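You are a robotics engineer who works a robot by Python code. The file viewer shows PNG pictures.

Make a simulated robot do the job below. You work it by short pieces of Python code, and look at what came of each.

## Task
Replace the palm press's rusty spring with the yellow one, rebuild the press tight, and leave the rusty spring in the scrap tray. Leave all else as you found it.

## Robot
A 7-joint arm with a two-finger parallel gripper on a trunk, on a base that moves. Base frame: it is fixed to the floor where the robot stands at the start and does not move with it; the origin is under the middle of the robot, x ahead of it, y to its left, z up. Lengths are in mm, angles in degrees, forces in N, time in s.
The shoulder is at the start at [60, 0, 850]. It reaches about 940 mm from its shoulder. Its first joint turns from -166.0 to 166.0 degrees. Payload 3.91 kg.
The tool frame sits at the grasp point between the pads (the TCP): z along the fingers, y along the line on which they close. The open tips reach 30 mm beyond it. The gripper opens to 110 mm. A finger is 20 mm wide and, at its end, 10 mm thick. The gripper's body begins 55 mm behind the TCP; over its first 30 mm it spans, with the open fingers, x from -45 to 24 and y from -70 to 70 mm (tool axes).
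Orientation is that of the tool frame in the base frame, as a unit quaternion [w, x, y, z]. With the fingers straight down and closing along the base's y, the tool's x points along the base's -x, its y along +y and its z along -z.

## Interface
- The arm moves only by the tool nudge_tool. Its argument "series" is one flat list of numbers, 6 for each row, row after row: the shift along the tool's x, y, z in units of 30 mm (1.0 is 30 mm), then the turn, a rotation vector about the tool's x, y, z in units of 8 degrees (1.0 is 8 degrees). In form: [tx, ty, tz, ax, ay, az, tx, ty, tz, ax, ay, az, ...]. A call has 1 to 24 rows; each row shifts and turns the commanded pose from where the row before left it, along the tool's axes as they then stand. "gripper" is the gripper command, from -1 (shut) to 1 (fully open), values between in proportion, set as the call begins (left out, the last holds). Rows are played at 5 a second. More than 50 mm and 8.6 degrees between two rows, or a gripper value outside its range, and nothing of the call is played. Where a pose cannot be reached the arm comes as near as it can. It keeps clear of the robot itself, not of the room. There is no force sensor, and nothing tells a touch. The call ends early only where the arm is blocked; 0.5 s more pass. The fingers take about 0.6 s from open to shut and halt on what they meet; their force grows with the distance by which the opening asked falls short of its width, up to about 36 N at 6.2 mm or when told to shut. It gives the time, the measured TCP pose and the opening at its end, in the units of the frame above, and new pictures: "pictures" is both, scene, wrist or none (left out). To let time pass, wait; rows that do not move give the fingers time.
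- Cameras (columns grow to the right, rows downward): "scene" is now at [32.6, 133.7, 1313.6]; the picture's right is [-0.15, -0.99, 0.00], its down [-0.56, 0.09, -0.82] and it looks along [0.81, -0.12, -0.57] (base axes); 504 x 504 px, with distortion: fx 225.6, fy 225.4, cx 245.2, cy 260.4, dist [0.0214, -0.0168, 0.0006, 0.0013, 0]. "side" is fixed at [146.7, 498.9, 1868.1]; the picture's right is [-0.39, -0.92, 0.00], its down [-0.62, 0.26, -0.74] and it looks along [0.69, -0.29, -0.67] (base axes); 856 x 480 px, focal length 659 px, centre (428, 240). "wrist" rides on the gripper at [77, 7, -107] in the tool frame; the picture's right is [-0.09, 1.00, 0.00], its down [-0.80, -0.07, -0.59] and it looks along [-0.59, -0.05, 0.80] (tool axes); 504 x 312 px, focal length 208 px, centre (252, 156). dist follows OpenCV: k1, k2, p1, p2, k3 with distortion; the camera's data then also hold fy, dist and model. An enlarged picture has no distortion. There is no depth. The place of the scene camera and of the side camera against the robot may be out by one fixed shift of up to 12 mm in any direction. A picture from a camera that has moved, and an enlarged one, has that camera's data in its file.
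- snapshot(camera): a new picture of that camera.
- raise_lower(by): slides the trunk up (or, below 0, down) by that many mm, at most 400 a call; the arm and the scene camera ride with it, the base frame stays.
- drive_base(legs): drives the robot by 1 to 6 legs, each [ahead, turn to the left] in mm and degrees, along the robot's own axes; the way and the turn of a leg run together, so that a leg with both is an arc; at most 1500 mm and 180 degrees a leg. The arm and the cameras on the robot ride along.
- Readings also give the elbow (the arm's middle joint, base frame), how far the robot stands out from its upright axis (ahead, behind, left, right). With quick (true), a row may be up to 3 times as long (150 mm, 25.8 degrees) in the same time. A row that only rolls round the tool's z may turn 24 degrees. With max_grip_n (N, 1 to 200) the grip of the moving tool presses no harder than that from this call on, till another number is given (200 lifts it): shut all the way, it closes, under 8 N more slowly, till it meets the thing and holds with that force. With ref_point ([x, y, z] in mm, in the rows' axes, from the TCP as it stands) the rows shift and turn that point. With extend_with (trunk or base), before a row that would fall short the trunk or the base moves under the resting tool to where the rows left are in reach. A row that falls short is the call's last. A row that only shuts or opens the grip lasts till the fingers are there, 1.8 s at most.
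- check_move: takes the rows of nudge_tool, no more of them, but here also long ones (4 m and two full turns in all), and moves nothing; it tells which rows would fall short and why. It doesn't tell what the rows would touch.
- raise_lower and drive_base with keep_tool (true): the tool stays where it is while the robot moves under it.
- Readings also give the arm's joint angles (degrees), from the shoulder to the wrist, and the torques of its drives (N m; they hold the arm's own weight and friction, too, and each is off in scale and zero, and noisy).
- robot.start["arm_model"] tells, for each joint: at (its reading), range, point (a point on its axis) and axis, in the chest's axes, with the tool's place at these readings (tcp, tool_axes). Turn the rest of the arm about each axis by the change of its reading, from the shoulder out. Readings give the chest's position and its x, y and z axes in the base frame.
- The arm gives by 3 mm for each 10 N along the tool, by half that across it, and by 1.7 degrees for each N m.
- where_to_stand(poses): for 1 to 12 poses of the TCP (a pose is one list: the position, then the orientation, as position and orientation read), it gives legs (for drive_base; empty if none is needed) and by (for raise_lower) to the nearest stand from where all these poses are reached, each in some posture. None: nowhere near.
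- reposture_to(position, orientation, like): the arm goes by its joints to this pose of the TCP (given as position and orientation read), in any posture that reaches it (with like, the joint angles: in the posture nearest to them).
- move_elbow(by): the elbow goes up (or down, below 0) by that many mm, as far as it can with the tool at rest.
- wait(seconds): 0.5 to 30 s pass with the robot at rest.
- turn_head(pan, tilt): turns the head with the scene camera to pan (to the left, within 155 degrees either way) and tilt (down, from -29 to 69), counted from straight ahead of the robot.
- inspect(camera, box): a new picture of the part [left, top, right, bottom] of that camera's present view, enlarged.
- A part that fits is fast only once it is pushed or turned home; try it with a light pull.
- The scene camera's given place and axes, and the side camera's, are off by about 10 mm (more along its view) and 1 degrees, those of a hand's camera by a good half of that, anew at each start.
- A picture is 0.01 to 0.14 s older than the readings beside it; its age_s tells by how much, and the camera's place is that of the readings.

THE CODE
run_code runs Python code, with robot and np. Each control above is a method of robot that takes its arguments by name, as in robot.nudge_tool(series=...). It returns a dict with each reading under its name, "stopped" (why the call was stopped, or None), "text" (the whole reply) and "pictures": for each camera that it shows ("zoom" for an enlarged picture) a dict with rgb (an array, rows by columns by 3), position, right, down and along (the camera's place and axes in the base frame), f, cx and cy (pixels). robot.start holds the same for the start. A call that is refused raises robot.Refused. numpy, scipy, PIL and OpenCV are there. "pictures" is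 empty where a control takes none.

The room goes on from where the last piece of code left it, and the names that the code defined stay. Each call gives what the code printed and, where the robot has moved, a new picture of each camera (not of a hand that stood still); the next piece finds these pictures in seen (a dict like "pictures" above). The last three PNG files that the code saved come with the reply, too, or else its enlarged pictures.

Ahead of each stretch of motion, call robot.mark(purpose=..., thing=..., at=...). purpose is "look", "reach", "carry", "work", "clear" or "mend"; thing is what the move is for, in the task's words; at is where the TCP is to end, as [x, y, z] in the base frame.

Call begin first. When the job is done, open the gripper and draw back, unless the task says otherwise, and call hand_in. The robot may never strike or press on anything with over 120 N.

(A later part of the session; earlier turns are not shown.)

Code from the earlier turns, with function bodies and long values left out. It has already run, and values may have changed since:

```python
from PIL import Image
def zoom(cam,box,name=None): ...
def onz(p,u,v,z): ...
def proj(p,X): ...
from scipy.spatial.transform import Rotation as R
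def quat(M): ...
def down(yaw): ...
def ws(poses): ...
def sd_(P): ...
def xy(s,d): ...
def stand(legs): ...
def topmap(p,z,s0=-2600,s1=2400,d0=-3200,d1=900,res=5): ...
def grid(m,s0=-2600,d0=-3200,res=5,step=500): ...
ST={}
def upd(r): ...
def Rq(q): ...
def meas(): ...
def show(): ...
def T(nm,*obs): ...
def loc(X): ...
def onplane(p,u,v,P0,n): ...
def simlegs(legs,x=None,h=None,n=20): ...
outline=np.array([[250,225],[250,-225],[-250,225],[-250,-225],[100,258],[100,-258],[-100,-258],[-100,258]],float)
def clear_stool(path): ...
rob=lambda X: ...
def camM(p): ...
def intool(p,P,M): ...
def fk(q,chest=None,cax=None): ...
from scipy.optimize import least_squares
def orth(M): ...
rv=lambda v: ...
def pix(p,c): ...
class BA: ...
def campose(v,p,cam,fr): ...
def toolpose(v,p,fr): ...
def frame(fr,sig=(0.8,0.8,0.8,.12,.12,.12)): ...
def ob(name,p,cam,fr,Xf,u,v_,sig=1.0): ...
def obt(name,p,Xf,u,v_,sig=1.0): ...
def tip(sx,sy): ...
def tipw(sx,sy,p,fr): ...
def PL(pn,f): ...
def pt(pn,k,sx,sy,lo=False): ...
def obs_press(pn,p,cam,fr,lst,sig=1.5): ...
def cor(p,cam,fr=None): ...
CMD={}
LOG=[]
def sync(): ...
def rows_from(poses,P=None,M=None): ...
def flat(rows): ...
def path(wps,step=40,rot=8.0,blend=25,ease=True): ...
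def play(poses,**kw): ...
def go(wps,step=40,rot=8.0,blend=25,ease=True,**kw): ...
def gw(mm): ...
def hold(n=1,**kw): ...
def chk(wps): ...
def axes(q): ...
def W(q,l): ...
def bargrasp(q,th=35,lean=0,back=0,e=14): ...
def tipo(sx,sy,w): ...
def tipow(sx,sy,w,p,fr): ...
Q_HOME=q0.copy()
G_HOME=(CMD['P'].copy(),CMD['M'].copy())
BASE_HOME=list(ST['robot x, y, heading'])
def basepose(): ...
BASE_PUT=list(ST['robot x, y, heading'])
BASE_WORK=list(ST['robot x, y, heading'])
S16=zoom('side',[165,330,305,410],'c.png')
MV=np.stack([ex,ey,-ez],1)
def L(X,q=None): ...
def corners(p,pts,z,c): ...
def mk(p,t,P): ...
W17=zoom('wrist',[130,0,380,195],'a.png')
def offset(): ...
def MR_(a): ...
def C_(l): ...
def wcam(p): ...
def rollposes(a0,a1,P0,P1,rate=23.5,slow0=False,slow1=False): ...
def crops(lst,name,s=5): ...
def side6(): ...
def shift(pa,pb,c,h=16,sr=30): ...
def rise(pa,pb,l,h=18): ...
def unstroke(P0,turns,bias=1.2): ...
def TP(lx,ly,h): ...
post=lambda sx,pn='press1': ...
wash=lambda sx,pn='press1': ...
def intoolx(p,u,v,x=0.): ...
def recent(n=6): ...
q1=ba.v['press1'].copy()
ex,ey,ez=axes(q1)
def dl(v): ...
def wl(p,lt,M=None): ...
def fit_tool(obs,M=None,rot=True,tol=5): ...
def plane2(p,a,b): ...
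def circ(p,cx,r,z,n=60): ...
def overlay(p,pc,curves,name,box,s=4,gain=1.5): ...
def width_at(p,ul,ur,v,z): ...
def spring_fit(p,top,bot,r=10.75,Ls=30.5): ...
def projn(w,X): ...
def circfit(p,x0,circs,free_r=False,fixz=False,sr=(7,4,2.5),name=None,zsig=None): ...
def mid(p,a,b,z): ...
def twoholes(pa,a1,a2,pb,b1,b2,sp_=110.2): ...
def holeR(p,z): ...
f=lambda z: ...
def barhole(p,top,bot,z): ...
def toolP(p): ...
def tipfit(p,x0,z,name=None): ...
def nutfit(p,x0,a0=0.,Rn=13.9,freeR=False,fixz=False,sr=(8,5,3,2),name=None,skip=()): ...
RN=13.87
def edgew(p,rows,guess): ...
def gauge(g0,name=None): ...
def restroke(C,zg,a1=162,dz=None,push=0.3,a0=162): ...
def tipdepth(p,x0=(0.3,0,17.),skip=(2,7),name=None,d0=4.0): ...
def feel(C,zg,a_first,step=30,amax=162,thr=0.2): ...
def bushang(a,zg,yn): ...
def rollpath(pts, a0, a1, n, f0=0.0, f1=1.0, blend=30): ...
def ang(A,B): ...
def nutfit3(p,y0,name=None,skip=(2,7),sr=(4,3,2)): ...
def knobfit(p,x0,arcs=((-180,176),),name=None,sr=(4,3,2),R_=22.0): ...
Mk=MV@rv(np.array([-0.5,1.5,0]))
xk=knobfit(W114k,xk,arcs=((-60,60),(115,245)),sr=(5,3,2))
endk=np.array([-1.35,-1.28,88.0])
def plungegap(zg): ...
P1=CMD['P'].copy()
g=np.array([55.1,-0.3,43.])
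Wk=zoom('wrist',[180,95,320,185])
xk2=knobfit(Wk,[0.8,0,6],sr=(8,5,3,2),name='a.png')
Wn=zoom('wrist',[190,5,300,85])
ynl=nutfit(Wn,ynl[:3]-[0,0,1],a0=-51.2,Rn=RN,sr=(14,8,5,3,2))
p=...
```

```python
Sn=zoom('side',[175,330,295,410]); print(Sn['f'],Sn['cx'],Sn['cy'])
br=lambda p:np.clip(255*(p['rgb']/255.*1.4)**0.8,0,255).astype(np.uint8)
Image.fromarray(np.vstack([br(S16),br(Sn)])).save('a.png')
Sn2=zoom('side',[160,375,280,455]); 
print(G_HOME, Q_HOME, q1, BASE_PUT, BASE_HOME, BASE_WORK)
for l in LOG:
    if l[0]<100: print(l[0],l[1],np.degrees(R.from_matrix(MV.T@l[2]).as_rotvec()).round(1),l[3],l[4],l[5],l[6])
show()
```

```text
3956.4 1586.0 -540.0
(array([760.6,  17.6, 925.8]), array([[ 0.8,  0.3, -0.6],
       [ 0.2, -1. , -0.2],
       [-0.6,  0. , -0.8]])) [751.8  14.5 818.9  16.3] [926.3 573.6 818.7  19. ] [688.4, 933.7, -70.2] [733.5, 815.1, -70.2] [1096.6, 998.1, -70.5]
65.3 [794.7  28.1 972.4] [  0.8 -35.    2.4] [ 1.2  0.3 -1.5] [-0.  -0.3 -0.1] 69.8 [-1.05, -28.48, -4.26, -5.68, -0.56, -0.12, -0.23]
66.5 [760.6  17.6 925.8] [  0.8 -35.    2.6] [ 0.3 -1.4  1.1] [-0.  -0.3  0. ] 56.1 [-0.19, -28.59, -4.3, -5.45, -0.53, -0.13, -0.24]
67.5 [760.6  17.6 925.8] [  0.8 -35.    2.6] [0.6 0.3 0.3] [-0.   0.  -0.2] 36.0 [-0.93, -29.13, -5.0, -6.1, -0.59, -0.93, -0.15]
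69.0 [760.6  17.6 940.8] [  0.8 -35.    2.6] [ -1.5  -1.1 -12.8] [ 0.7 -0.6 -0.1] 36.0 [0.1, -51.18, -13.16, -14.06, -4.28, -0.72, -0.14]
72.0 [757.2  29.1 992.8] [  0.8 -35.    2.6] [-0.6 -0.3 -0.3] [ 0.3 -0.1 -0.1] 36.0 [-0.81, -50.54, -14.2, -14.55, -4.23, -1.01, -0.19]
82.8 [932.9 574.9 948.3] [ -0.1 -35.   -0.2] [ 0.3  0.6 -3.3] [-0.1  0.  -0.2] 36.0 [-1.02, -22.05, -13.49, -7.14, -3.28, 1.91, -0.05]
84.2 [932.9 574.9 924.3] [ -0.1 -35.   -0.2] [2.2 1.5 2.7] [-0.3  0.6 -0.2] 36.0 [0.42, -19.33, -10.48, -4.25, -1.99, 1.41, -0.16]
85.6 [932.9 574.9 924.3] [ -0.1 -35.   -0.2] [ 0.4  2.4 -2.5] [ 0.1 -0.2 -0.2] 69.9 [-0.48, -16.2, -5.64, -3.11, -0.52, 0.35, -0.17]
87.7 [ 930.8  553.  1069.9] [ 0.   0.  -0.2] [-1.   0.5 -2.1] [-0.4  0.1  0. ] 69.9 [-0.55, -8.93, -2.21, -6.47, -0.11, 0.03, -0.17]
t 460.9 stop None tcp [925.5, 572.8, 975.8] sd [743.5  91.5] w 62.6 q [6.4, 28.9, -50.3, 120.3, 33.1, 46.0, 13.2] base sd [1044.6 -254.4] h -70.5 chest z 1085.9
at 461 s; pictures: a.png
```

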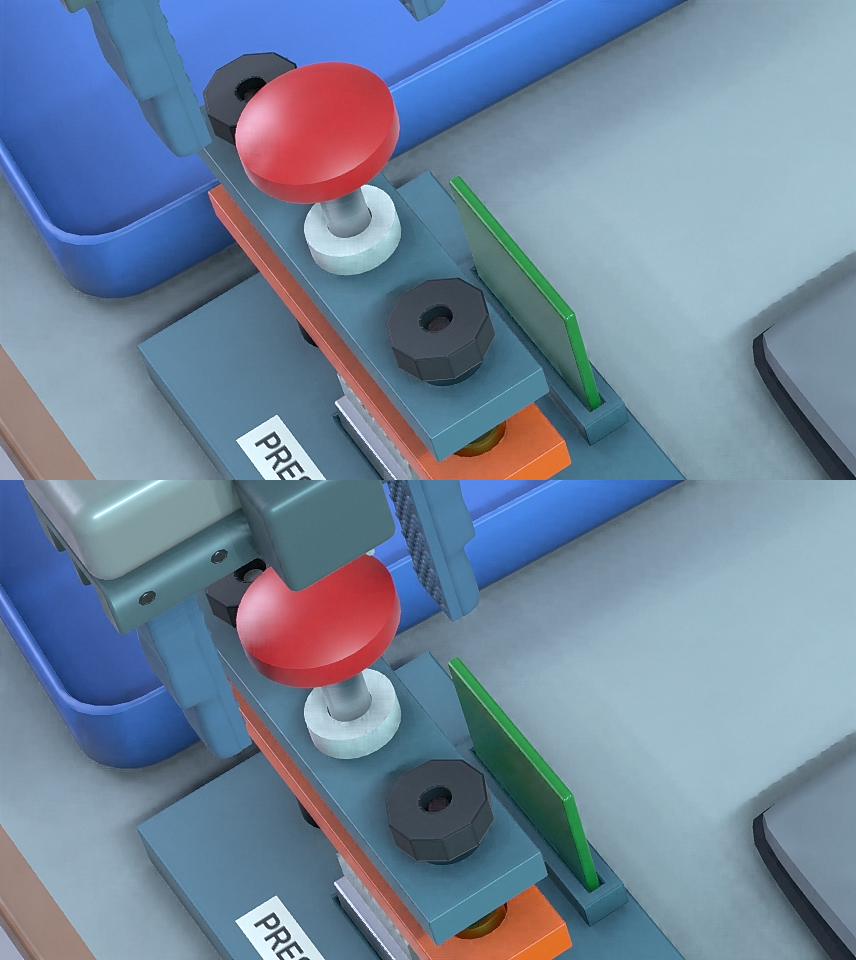

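```python
def pose7(P,M):
    q=R.from_matrix(M).as_quat(); return [float(v) for v in np.r_[P,q[3],q[:3]]]
G1=bargrasp(q1,35); GH=bargrasp(Q_HOME,35)
print(G1[0],GH[0],sd_(G1[0]),sd_(GH[0]))
for poses in ([pose7(*GH),pose7(GH[0]+[0,0,70],GH[1])],[pose7(*G1),pose7(G1[0]+[0,0,70],G1[1]),pose7(*GH),pose7(GH[0]+[0,0,70],GH[1])]):
    r=robot.where_to_stand(poses=poses); print(r['text'])
print({k:v for k,v in ST.items() if k not in('text','pictures')})
print(robot.start['arm_model'])
```

```text
[935.  576.6 925.1] [760.6  17.1 925.3] [753.7  91.1] [405.8 562.7]
legs: [[0.0, -80.5], [456.2, 0.0], [0.0, 80.5]]
by: 0.0
legs: [[0.0, -80.5], [456.2, 0.0], [0.0, 80.5]]
by: 0.0
{'stopped': None, 'clock': 460.9, 'position': [925.5, 572.8, 975.8], 'orientation': [0.004, 0.987, 0.163, 0.012], 'width': 62.6, 'joint angles': [6.4, 28.9, -50.3, 120.3, 33.1, 46.0, 13.2], 'joint torques': [-0.39, -14.31, -3.33, -4.72, -0.12, -0.02, -0.15], 'elbow': [1137.1, 734.7, 1406.4], 'trunk travel left (down, up)': [-530.0, 80.0], 'robot x, y, heading': [1096.8, 998.2, -70.5], 'stands out': [400.0, 251.0, 258.0, 363.0], 'chest position': [1097.1, 1000.2, 1085.9], 'chest axes': [[0.3353, -0.9421, 0.0001], [0.9421, 0.3353, -0.0001], [0.0001, 0.0001, 1.0]], 'head pan, tilt': [0.1, 42.0], 'arm_model': {'at': [-82.67, 4.88, -8.93, 87.81, 0.78, 87.35, 73.66], 'range': [[-164.0, 164.0], [-84.0, 118.0], [-147.0, 147.0], [2.0, 147.0], [-164.0, 164.0], [-115.0, 115.0], [-172.0, 172.0]], 'point': [[60.0, -0.1, -159.9], [60.0, -0.2, 0.1], [61.2, 9.4, 113.7], [74.7, 68.0, 375.5], [106.1, 177.2, 408.2], [172.7, 405.4, 397.3], [172.6, 405.4, 327.3]], 'axis': [[0.0, 0.0002, -1.0], [-0.9918, 0.1277, 0.0], [0.0109, 0.0842, 0.9964], [-0.96, 0.2795, -0.0131], [0.2798, 0.959, -0.0457], [-0.96, 0.2801, 0.0004], [-0.0002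, 0.0006, -1.0]], 'slides': [False, False, False, False, False, False, False], 'tcp': [172.6, 405.5, 192.3], 'tool_axes': [[-1.0, -0.0013, 0.0002], [-0.0013, 1.0, 0.0006], [-0.0002, 0.0006, -1.0]]}, 'cut short': 'leg 1', "joints allow a turn about the tool's z of": [190.0, -270.0]}
{'at': [-82.67, 4.88, -8.93, 87.81, 0.78, 87.35, 73.66], 'range': [[-164.0, 164.0], [-84.0, 118.0], [-147.0, 147.0], [2.0, 147.0], [-164.0, 164.0], [-115.0, 115.0], [-172.0, 172.0]], 'point': [[60.0, -0.1, -159.9], [60.0, -0.2, 0.1], [61.2, 9.4, 113.7], [74.7, 68.0, 375.5], [106.1, 177.2, 408.2], [172.7, 405.4, 397.3], [172.6, 405.4, 327.3]], 'axis': [[0.0, 0.0002, -1.0], [-0.9918, 0.1277, 0.0], [0.0109, 0.0842, 0.9964], [-0.96, 0.2795, -0.0131], [0.2798, 0.959, -0.0457], [-0.96, 0.2801, 0.0004], [-0.0002, 0.0006, -1.0]], 'slides': [False, False, False, False, False, False, False], 'tcp': [172.6, 405.5, 192.3], 'tool_axes': [[-1.0, -0.0013, 0.0002], [-0.0013, 1.0, 0.0006], [-0.0002, 0.0006, -1.0]]}
at 461 s; pictures: scene, wrist, side
```

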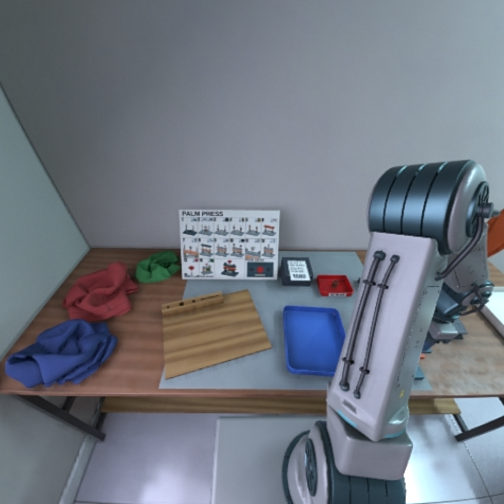

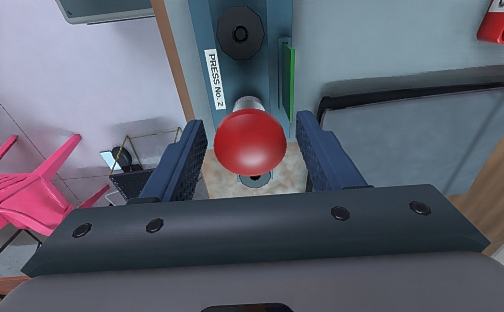

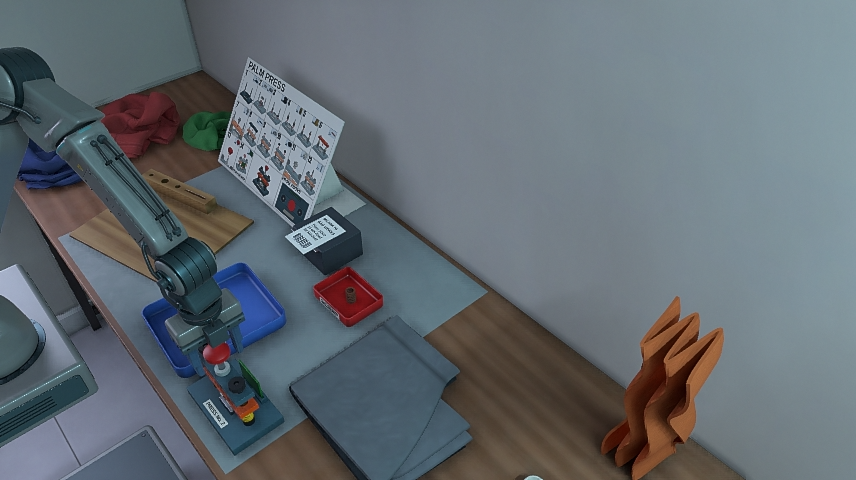

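```python
def T2(b):
    T=np.eye(4); T[:3,:3]=R.from_euler('z',b[2],degrees=True).as_matrix(); T[:2,3]=b[:2]; return T
bn=ST['robot x, y, heading']
A=bargrasp(q1,35,back=62); A=(np.r_[A[0][:2],1055.],A[1])
T=T2(bn)@np.linalg.inv(T2(BASE_PUT))
RIDE=(T[:3,:3]@A[0]+T[:3,3],T[:3,:3]@A[1]); print(RIDE[0],sd_(RIDE[0]))
legs=[[-450,50],[0,-120],[420,70]]
pth=simlegs(legs); print(sd_(pth[-1][0]),pth[-1][1],sd_(BASE_PUT),clear_stool(pth))
rel=np.linalg.inv(T2(bn))@np.r_[RIDE[0],1]
for x,h in pth[::5]+[pth[-1]]:
    Rm=R.from_euler('z',h,degrees=True).as_matrix()[:2,:2]
    o=np.array([sd_(x+Rm@o_) for o_ in outline])
    print(sd_(x).round(0),round(h),'hand',sd_((T2([*x,h])@rel)[:2]).round(0),'base s',o[:,0].min().round(0),o[:,0].max().round(0),'d',o[:,1].min().round(0),o[:,1].max().round(0))
chk([(CMD['P']+[0,0,55],None),RIDE])
```

```text
[1375.2  651.1 1055. ] [1194.1  164.6]
[ 633.6 -323.5] -70.5 [ 637.5 -327.1] 41.10264627135291
[1044. -277.] -68 hand [1212.  135.] base s 781.0 1307.0 d -538.0 -16.0
[1026. -388.] -56 hand [1279.  -22.] base s 743.0 1309.0 d -689.0 -87.0
[ 985. -492.] -43 hand [1311. -189.] base s 669.0 1300.0 d -818.0 -166.0
[ 922. -585.] -30 hand [1306. -360.] base s 588.0 1255.0 d -921.0 -249.0
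[ 858. -648.] -26 hand [1256. -451.] base s 522.0 1193.0 d -984.0 -312.0
[ 858. -648.] -56 hand [1104. -278.] base s 577.0 1138.0 d -946.0 -350.0
[ 858. -648.] -86 hand [ 886. -204.] base s 574.0 1142.0 d -949.0 -347.0
[ 858. -648.] -116 hand [ 660. -249.] base s 522.0 1194.0 d -984.0 -312.0
[ 838. -640.] -137 hand [ 513. -336.] base s 518.0 1158.0 d -947.0 -333.0
[ 750. -584.] -120 hand [ 532. -196.] base s 414.0 1086.0 d -918.0 -250.0
[ 683. -504.] -102 hand [592. -68.] base s 361.0 1005.0 d -834.0 -173.0
[ 643. -407.] -84 hand [687.  36.] base s 366.0 921.0 d -703.0 -111.0
[ 634. -324.] -70 hand [783.  96.] base s 375.0 892.0 d -575.0 -72.0
every row is in reach
at 461 s; pictures: scene, wrist, side
```

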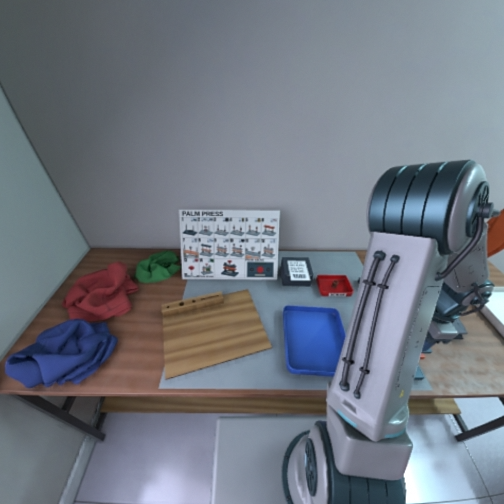

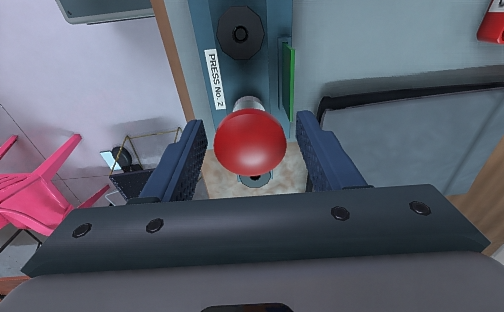

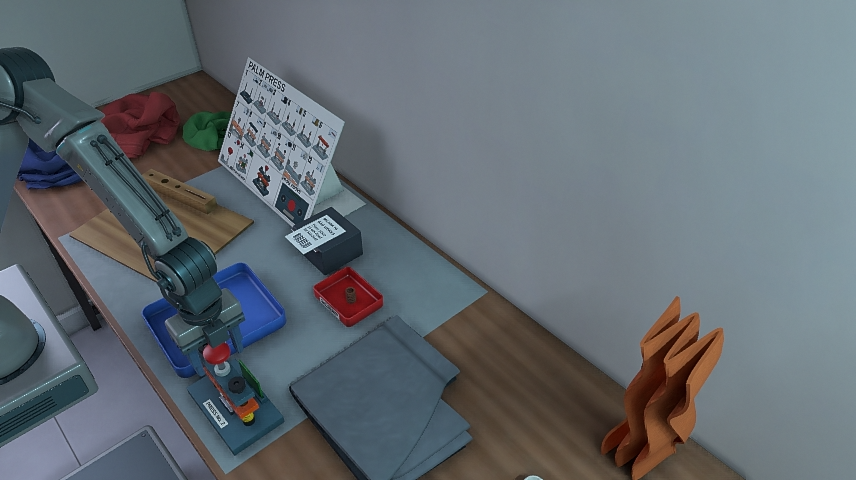

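```python
mk('clear','knob and plunger',RIDE[0])
go([(CMD['P']+[0,0,58],Mk),RIDE],step=42,blend=35,gripper=gw(70))
H1=zoom('scene',[348,315,432,399]); Image.fromarray(np.clip(255*(H1['rgb']/255.*1.4)**0.8,0,255).astype(np.uint8)).resize((1008,1008),Image.BICUBIC).save('a.png')
Sn2=zoom('side',[165,335,305,460],'s.png')
```

```text
t 464.2 cmd [1375.2  651.1 1055. ] err [ 0.7 -1.9 -1.2] rot [ 0.2  0.1 -0.1] w 69.5 q [-88.0, 40.4, -71.3, 112.1, 5.4, 65.8, 105.8] tq [-0.67, -14.3, -6.05, -4.67, -0.62, 0.15, -0.17] cz 1085.9
at 464 s; pictures: scene, wrist, side, a.png, s.png
```

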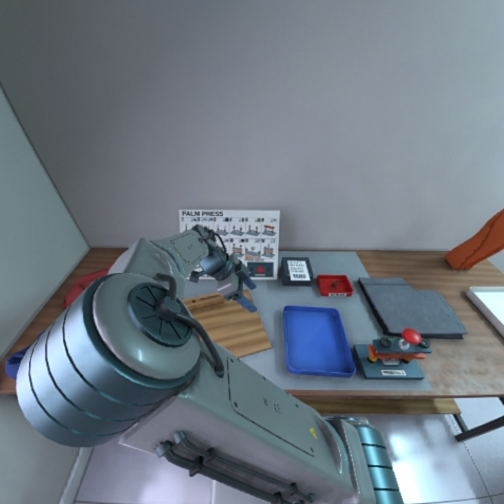

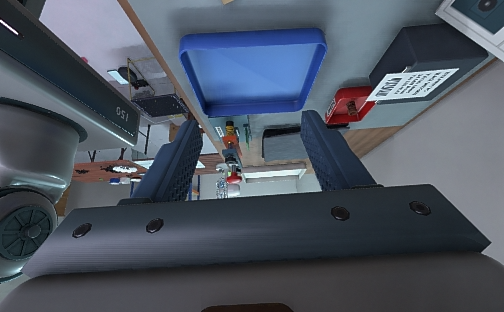

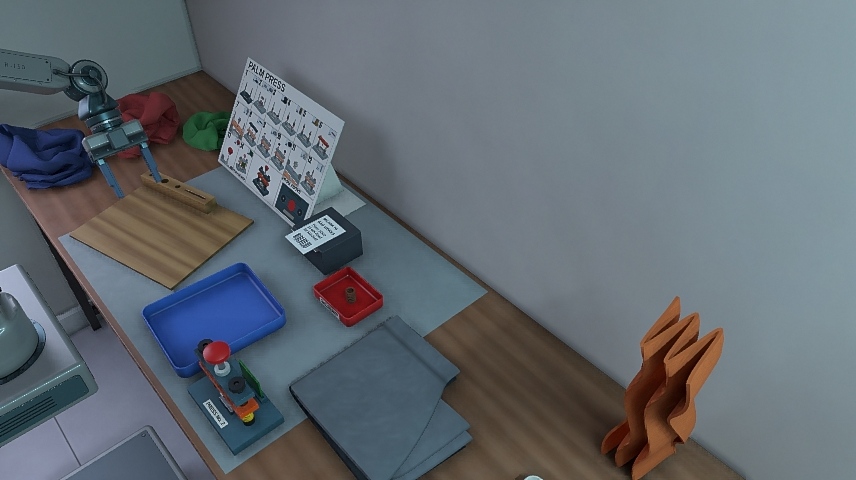

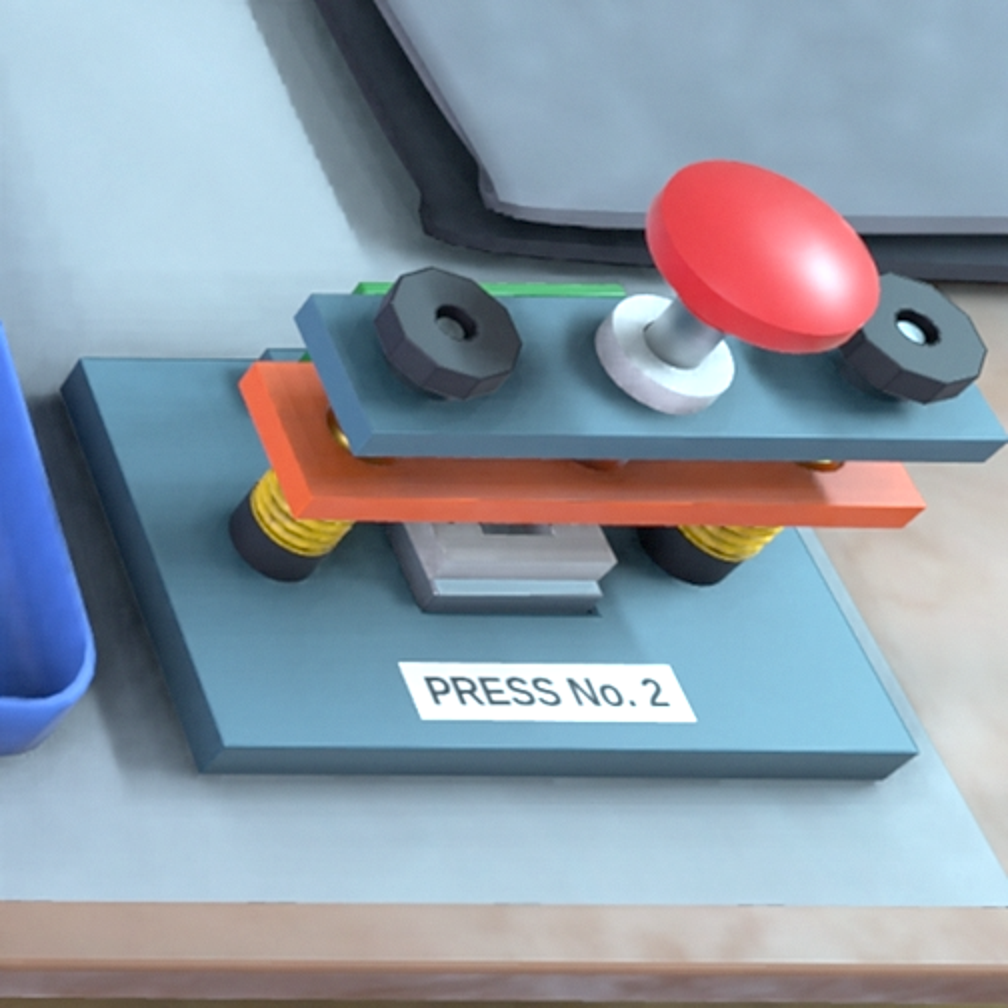

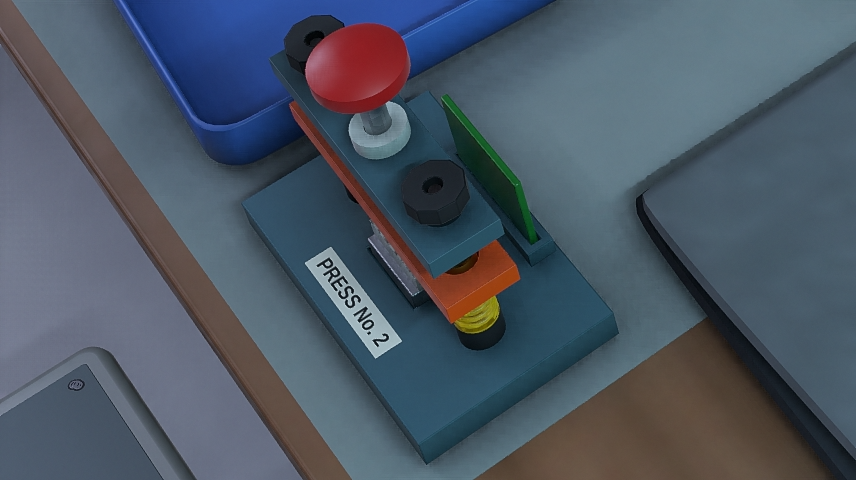

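```python
Wz=zoom('wrist',[195,110,275,190]); Image.fromarray(np.clip(255*(Wz['rgb'][::-1,::-1]/255.*1.4)**0.8,0,255).astype(np.uint8)).resize((1008,624),Image.BICUBIC).save('a.png')
print(ST['elbow'],ST['stands out'])
tgt=np.array([650.,-327.])
def endsd(v):
    p=simlegs([[v[0],50],[0,-119.8],[v[1],70]]); return sd_(p[-1][0])-tgt
o=least_squares(endsd,[-450,420]); print(o.x)
legs=[[round(o.x[0]),50],[0,-119.8],[round(o.x[1]),70]]; print(clear_stool(simlegs(legs)))
mk('reach','palm press',G1[0])
r=upd(robot.drive_base(legs=[[float(a_),float(b_)] for a_,b_ in legs[:2]])); show(); print(r['text'][:300])
```

```text
[1370.6, 985.3, 1367.9] [481.0, 251.0, 340.0, 258.0]
[-437.9  400.8]
55.95010832700865
t 471.7 stop None tcp [576.6, 914.1, 1055.2] sd [ 525.5 -345.2] w 69.5 q [-88.2, 40.3, -71.3, 112.2, 5.4, 65.8, 105.9] base sd [ 861.3 -637.6] h -138.9 chest z 1085.0
clock: 471.7
position: [576.6, 914.1, 1055.2]
orientation: [-0.127, 0.866, -0.4, -0.272]
width: 69.5
joint angles: [-88.2, 40.3, -71.3, 112.2, 5.4, 65.8, 105.9]
joint torques: [-0.46, -13.26, -5.95, -4.54, -0.68, 0.2, -0.16]
elbow: [887.8, 1040.3, 1368.4]
trunk travel left (down, up): [-530.0, 80.0]
at 472 s; pictures: scene, wrist, side, a.png
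```

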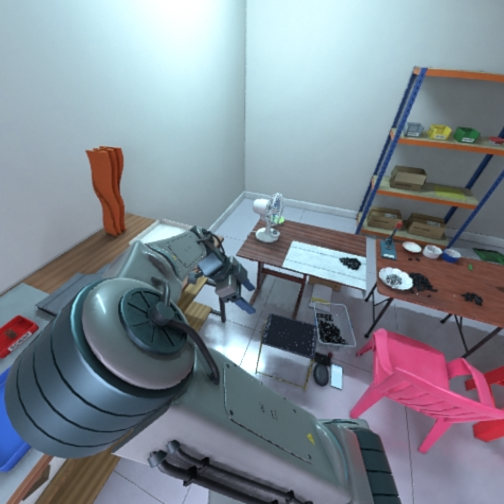

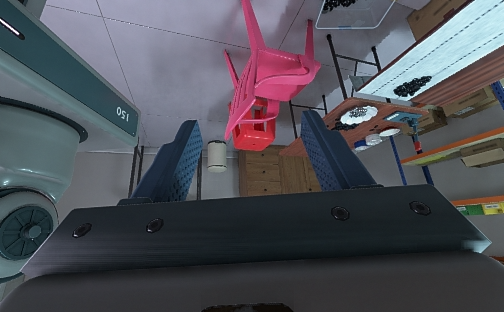

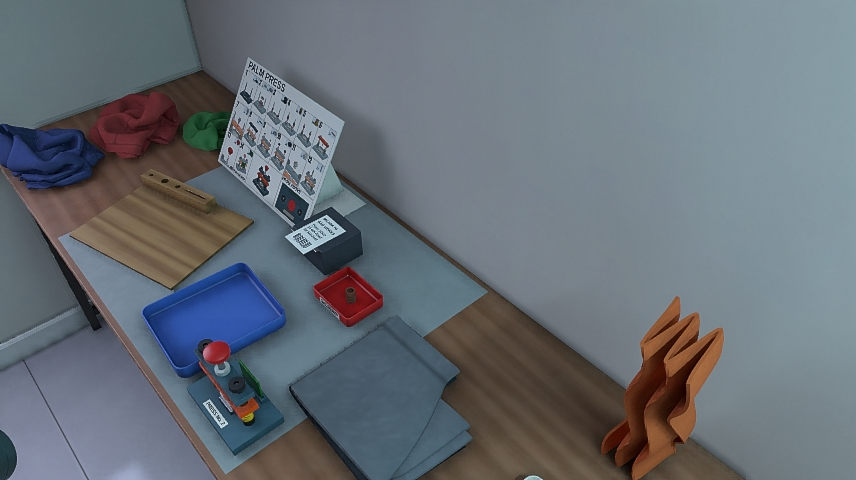

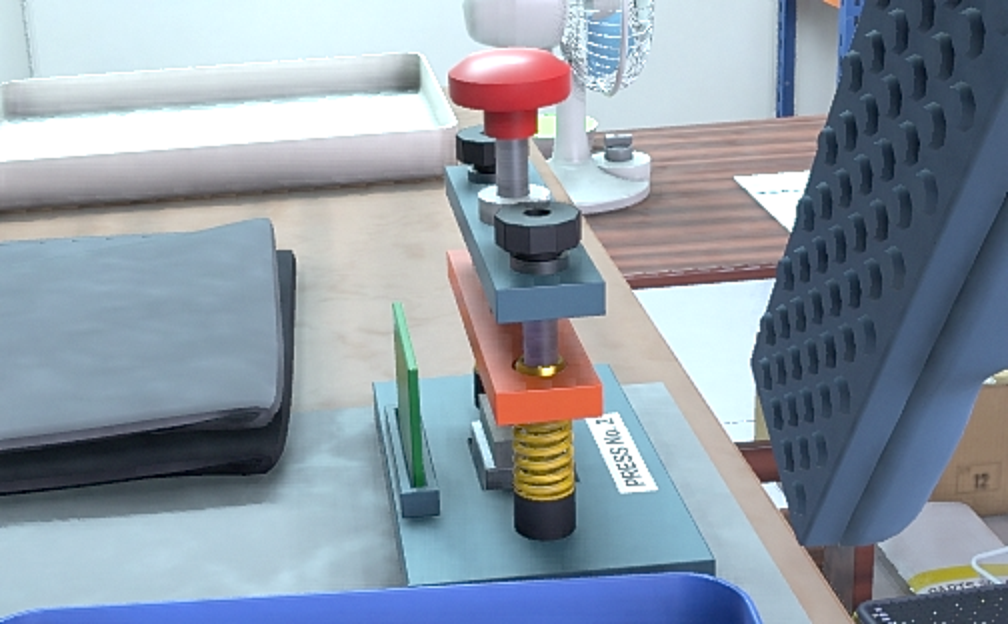

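```python
h=ST['robot x, y, heading'][2]; turn=-70.4-h
o=least_squares(lambda v:[sd_(simlegs([[v[0],turn]])[-1][0])[1]+327],[400.]); leg=[[float(round(o.x[0])),float(round(turn,1))]]
p=simlegs(leg); print(leg,sd_(p[-1][0]),clear_stool(p))
assert clear_stool(p)>40
r=upd(robot.drive_base(legs=leg)); show(); sync(); print(CMD['P'],np.degrees(R.from_matrix(CMD['M']@G1[1].T).as_rotvec()))
W120=robot.snapshot(camera='wrist')['pictures']['wrist']
```

```text
[[397.0, 68.5]] [ 653.6 -326.7] 60.1573284331817
t 475.6 stop None tcp [975.9, 586.4, 1055.0] sd [795.6  95.2] w 69.5 q [-88.2, 40.3, -71.3, 112.3, 5.4, 65.8, 105.9] base sd [ 646.6 -325.5] h -71.0 chest z 1084.4
[ 975.1  586.1 1054.5] [ 0.1 -0.  -0.9]
at 476 s; pictures: scene, wrist, side
```

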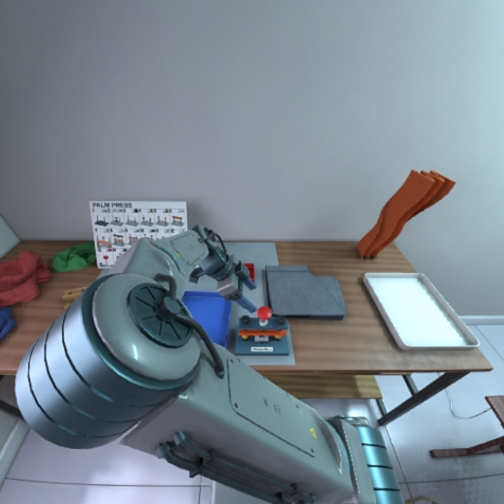

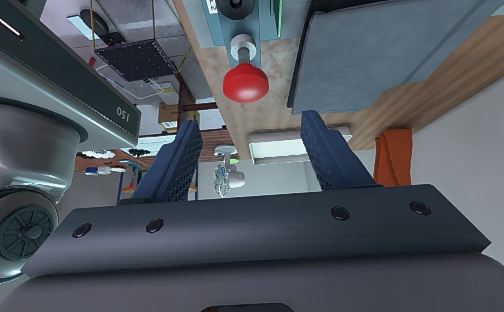

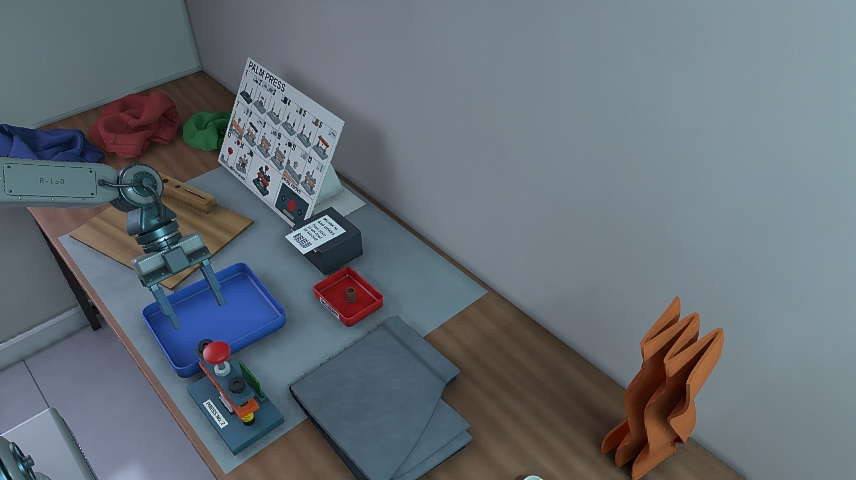

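```python
_wcam0=wcam
def wcam(p):
    q=_wcam0(p)
    if '_rot' in p:
        Rm=p['_rot']; q.update({k:Rm@np.array(q[k]) for k in ('position','right','down','along')})
    return q
def pressrel(qq,items=('bush','nutL'),names=('a.png','b.png')):
    # places of the press's features from the TCP, in upright axes (x to the left post, y to the wall, z down)
    ex_,ey_,ez_=axes(qq); Mu=np.stack([ex_,ey_,-ez_],1); Rm=Mu.T@CMD['M']; out={}
    full=robot.snapshot(camera='wrist')['pictures']['wrist']; full['_rot']=Rm
    for it,nm in zip(items,names):
        l={'bush':[0,-0.6,107.6],'nutL':[55.1,0,117.4],'nutR':[-55.1,0,117.4],'knob':[0,-0.6,152.8]}[it]
        g=Mu.T@(W(qq,l)-CMD['P']); u,v=proj(wcam(full),g)[0]
        u0=int(np.clip(u-55,0,394)); v0=int(np.clip(v-36,0,240)); p=zoom('wrist',[u0,v0,u0+110,v0+72]); p['_rot']=Rm
        if it=='bush': x=circfit(p,g,[(13.07,0,-120,120)],sr=(14,7,4,2.5),name=nm)[0]
        elif it=='knob': x=circfit(p,g,[(22,0,-100,100)],sr=(14,7,4,2.5),name=nm)[0]
        else: x=nutfit(p,g,a0=-51.2,Rn=RN,sr=(14,8,5,3,2),name=nm)[:3]
        print(it,'seen-expected',(x-g).round(1)); out[it]=x-g
    return out
d=pressrel(q1,('bush','knob'))
```

```text
circ [-52.52, -4.05, 129.59] r [13.07] mad 0.02
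bush seen-expected [-2.3  0.6  1.4]
circ [-52.12, -4.04, 82.76] r [22.0] mad 0.16
knob seen-expected [-1.9  0.6 -0.3]
at 476 s; pictures: a.png, b.png
```

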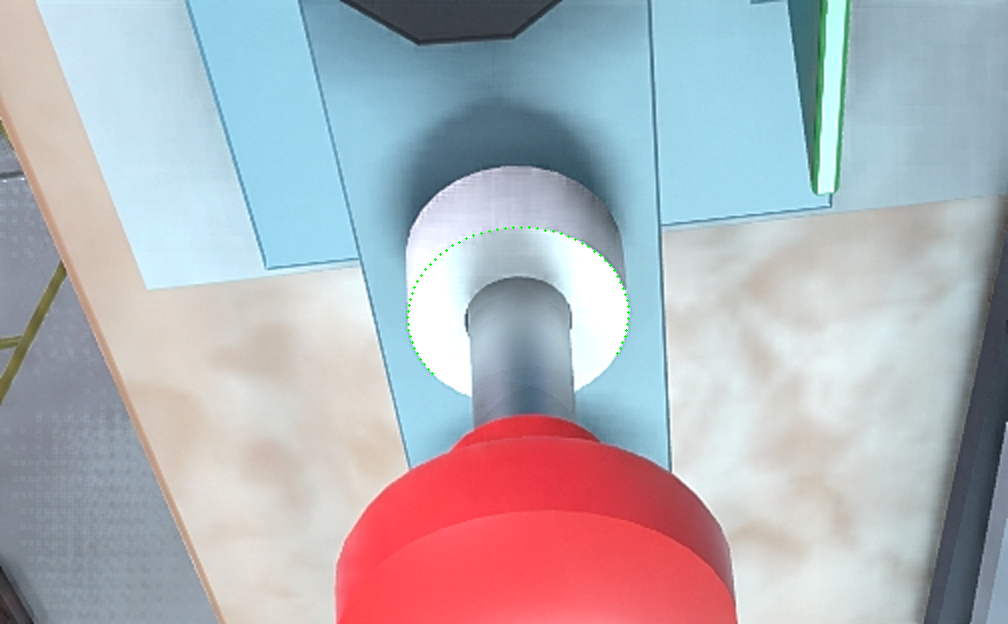

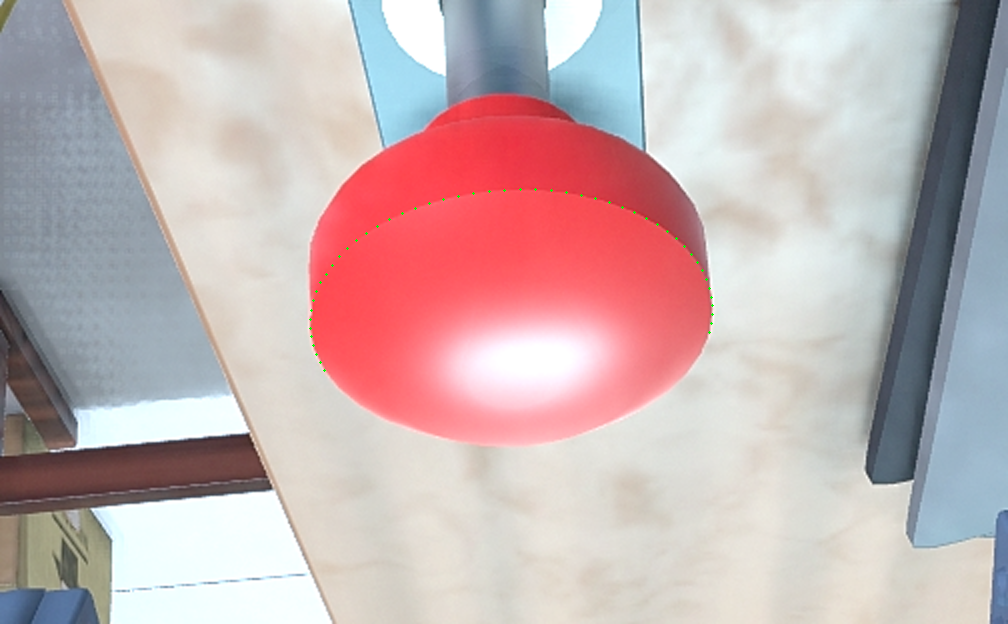

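```python
sh=-2.0*ex+0.0*ey+np.array([0,0,-0.3])
Ga=bargrasp(q1,35,back=62); Gg=(G1[0]+sh,G1[1])
mk('reach','palm press',Gg[0])
go([(Ga[0]+sh,Ga[1]),Gg],step=28,blend=22,gripper=gw(60))
d=pressrel(q1,('bush','nutL'))
print('in cmd frame, relative to ideal:',d['bush']-[-2,0,0.3],d['nutL']-[-2,0,0.3])
```

```text
t 477.4 cmd [933.1 575.9 924.8] err [-0.1  0.2 -1.6] rot [ 0.   0.3 -0. ] w 59.3 q [-77.8, 50.1, -59.0, 122.0, 13.6, 44.9, 103.3] tq [-0.68, -16.51, -6.3, -2.84, -0.46, 0.13, -0.26] cz 1084.4
circ [-9.2, -0.23, -2.81] r [13.07] mad 0.25
bush seen-expected [-2.   0.4 -1.3]
nut [49.5, -0.43, -12.7, -51.13, 13.87] mad 0.79
nutL seen-expected [ 1.6 -0.4 -1.4]
in cmd frame, relative to ideal: [-0.   0.4 -1.6] [ 3.6 -0.4 -1.7]
at 477 s; pictures: scene, wrist, side, a.png, b.png
```

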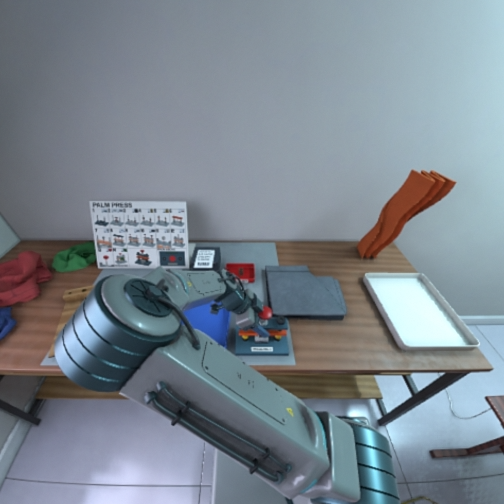

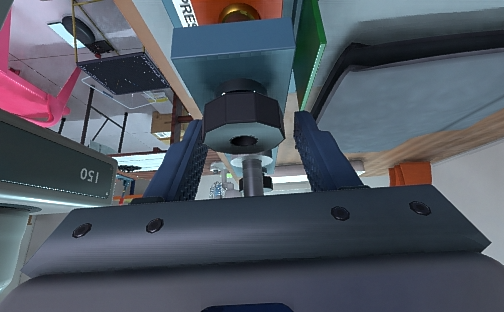

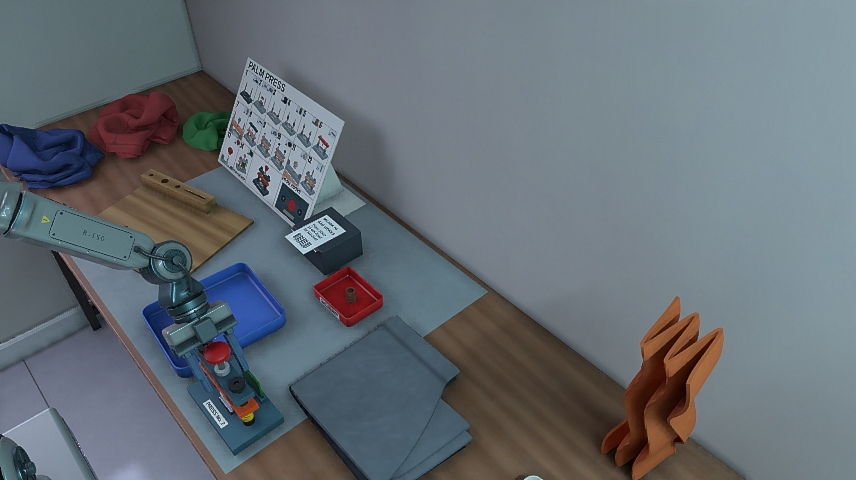

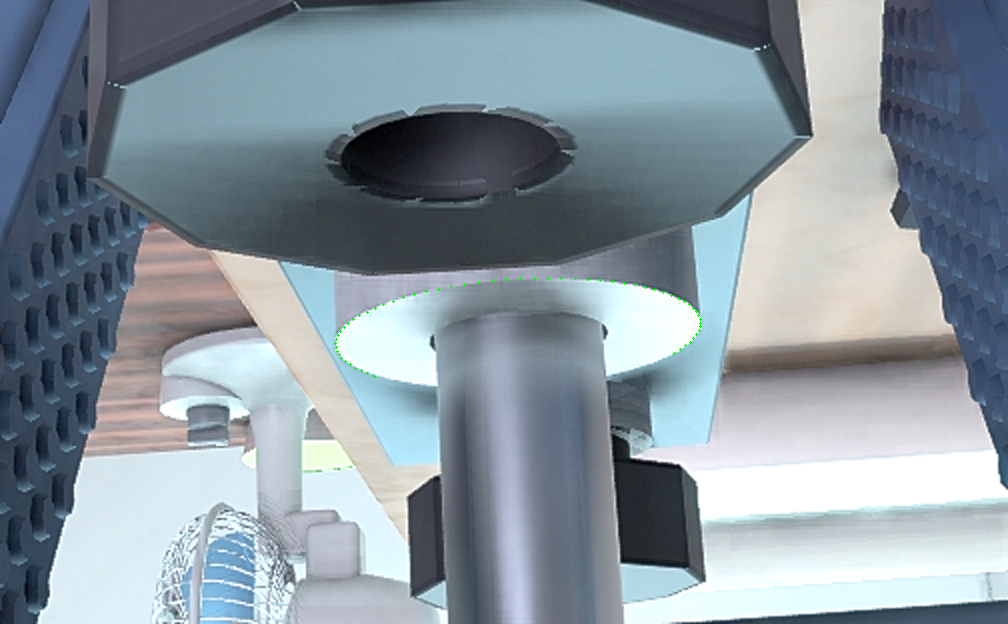

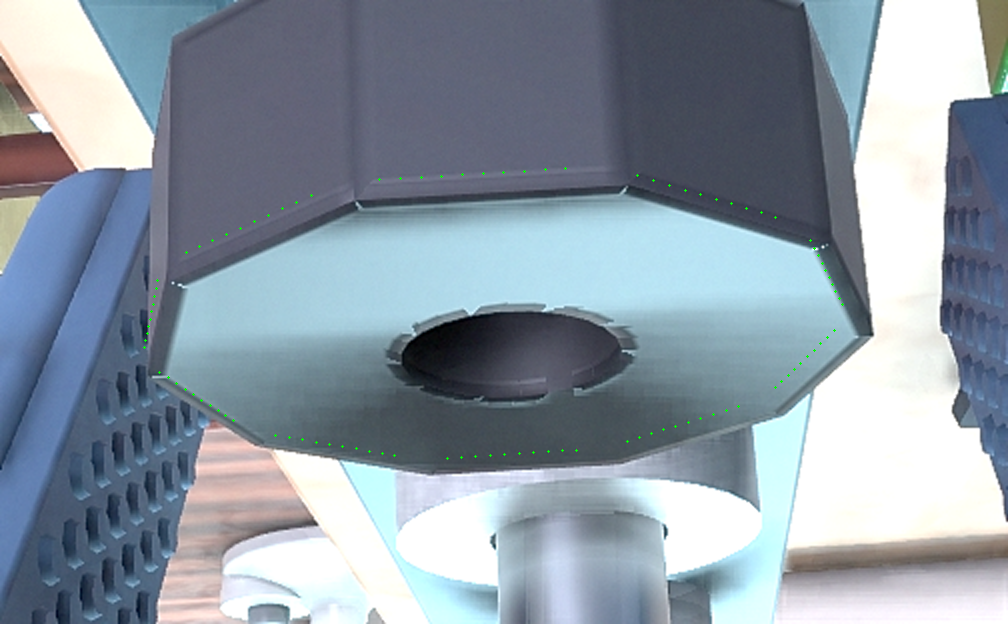

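```python
hold(1,gripper=-1)
assert 34.5<ST['width']<37.5
Wc0=zoom('wrist',[170,60,330,200])
P0=CMD['P'].copy(); Mg=CMD['M'].copy(); GRIP1=P0.copy()
mk('carry','palm press',GH[0])
play([(P0+[0,0,d],Mg) for d in (3,7,12,18,25)])
Wc1=zoom('wrist',[170,60,330,200])
Image.fromarray(np.vstack([Wc0['rgb'],Wc1['rgb']])).save('a.png')
Sc=zoom('side',[165,325,305,460],'s.png')
```

```text
t 477.9 cmd [933.1 575.9 924.8] err [-0.   0.7 -1.4] rot [ 0.   0.3 -0. ] w 35.7 q [-77.9, 50.1, -59.0, 122.0, 13.6, 44.9, 103.3] tq [-0.45, -16.02, -6.16, -3.49, -0.47, 0.02, -0.2] cz 1084.4
t 480.0 cmd [933.1 575.9 949.8] err [-0.1 -0.1 -0.8] rot [ 0.3 -0.   0. ] w 35.7 q [-79.9, 47.1, -62.2, 122.0, 11.5, 47.7, 103.1] tq [0.47, -20.0, -13.94, -7.74, -3.28, 1.19, -0.17] cz 1084.8
at 480 s; pictures: scene, wrist, side, a.png, s.png
```

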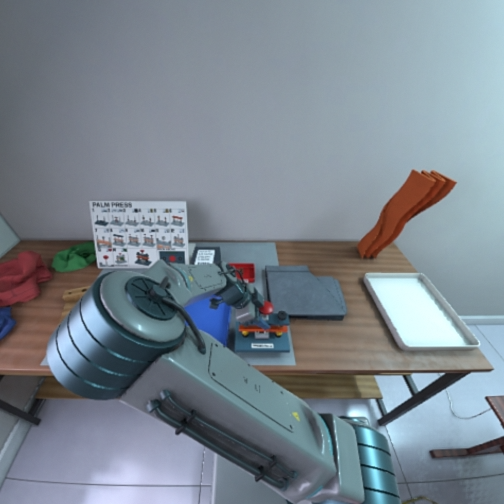

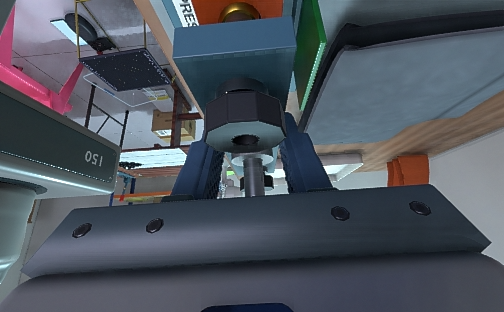

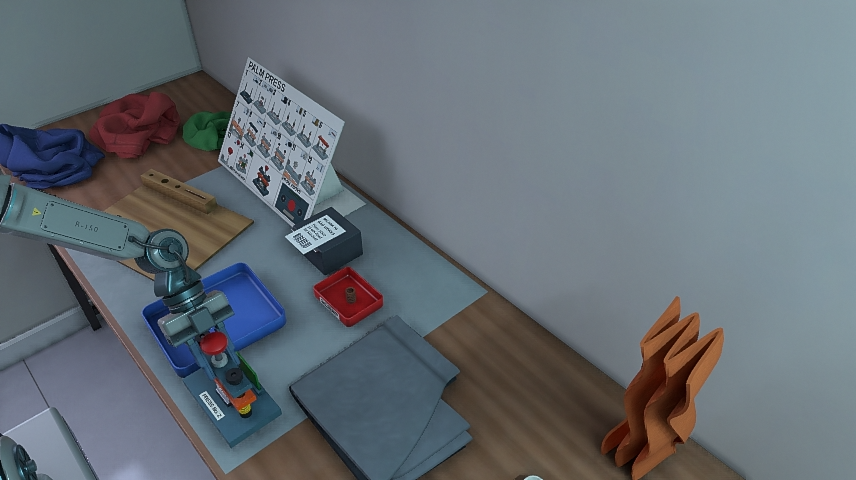

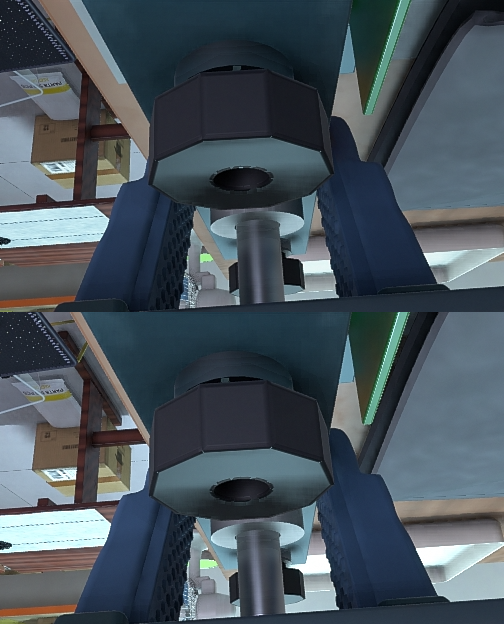

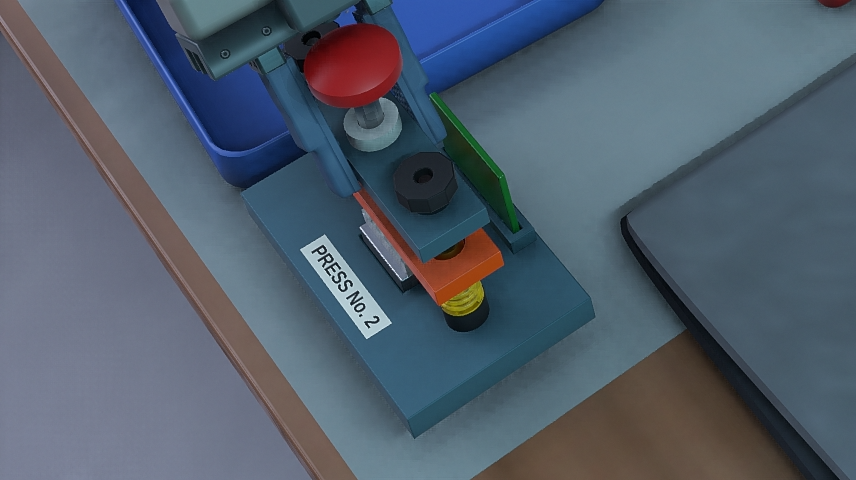

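```python
play([(P0+[0,0,d],Mg) for d in (33,46,59,68)])
x,y,h=ST['robot x, y, heading']; fw=-199-sd_([x,y])[1]; print(fw)
r=upd(robot.drive_base(legs=[[float(round(fw)),0.]])); show(); 
Pb=CMD['P'].copy(); sync(); print(CMD['P'],sd_(CMD['P']))
Wc2=zoom('wrist',[170,60,330,200]); Image.fromarray(np.vstack([Wc1['rgb'],Wc2['rgb']])).save('a.png')
PH=W(Q_HOME,[9.2,-0.4,104.8])+[0,0,0.8]
chk([(PH+[0,0,68],GH[1]),(PH,GH[1]),(PH-GH[1][:,2]*62,GH[1])])
```

```text
t 481.3 cmd [933.1 575.9 992.8] err [ 0.3 -1.6  0.7] rot [ 0.1  0.2 -0.1] w 35.7 q [-83.5, 43.2, -67.5, 120.9, 7.8, 52.8, 103.2] tq [-0.02, -18.86, -13.55, -8.57, -3.59, 1.18, -0.08] cz 1084.8
126.44155026601635
t 490.1 stop None tcp [974.1, 456.0, 992.1] sd [751.2 217.8] w 35.7 q [-83.5, 43.2, -67.5, 121.0, 7.9, 52.7, 103.2] base sd [ 650.2 -200.5] h -70.8 chest z 1085.7
[973.9 456.2 992.3] [751.1 217.5]
every row is in reach
at 490 s; pictures: scene, wrist, side, a.png
```

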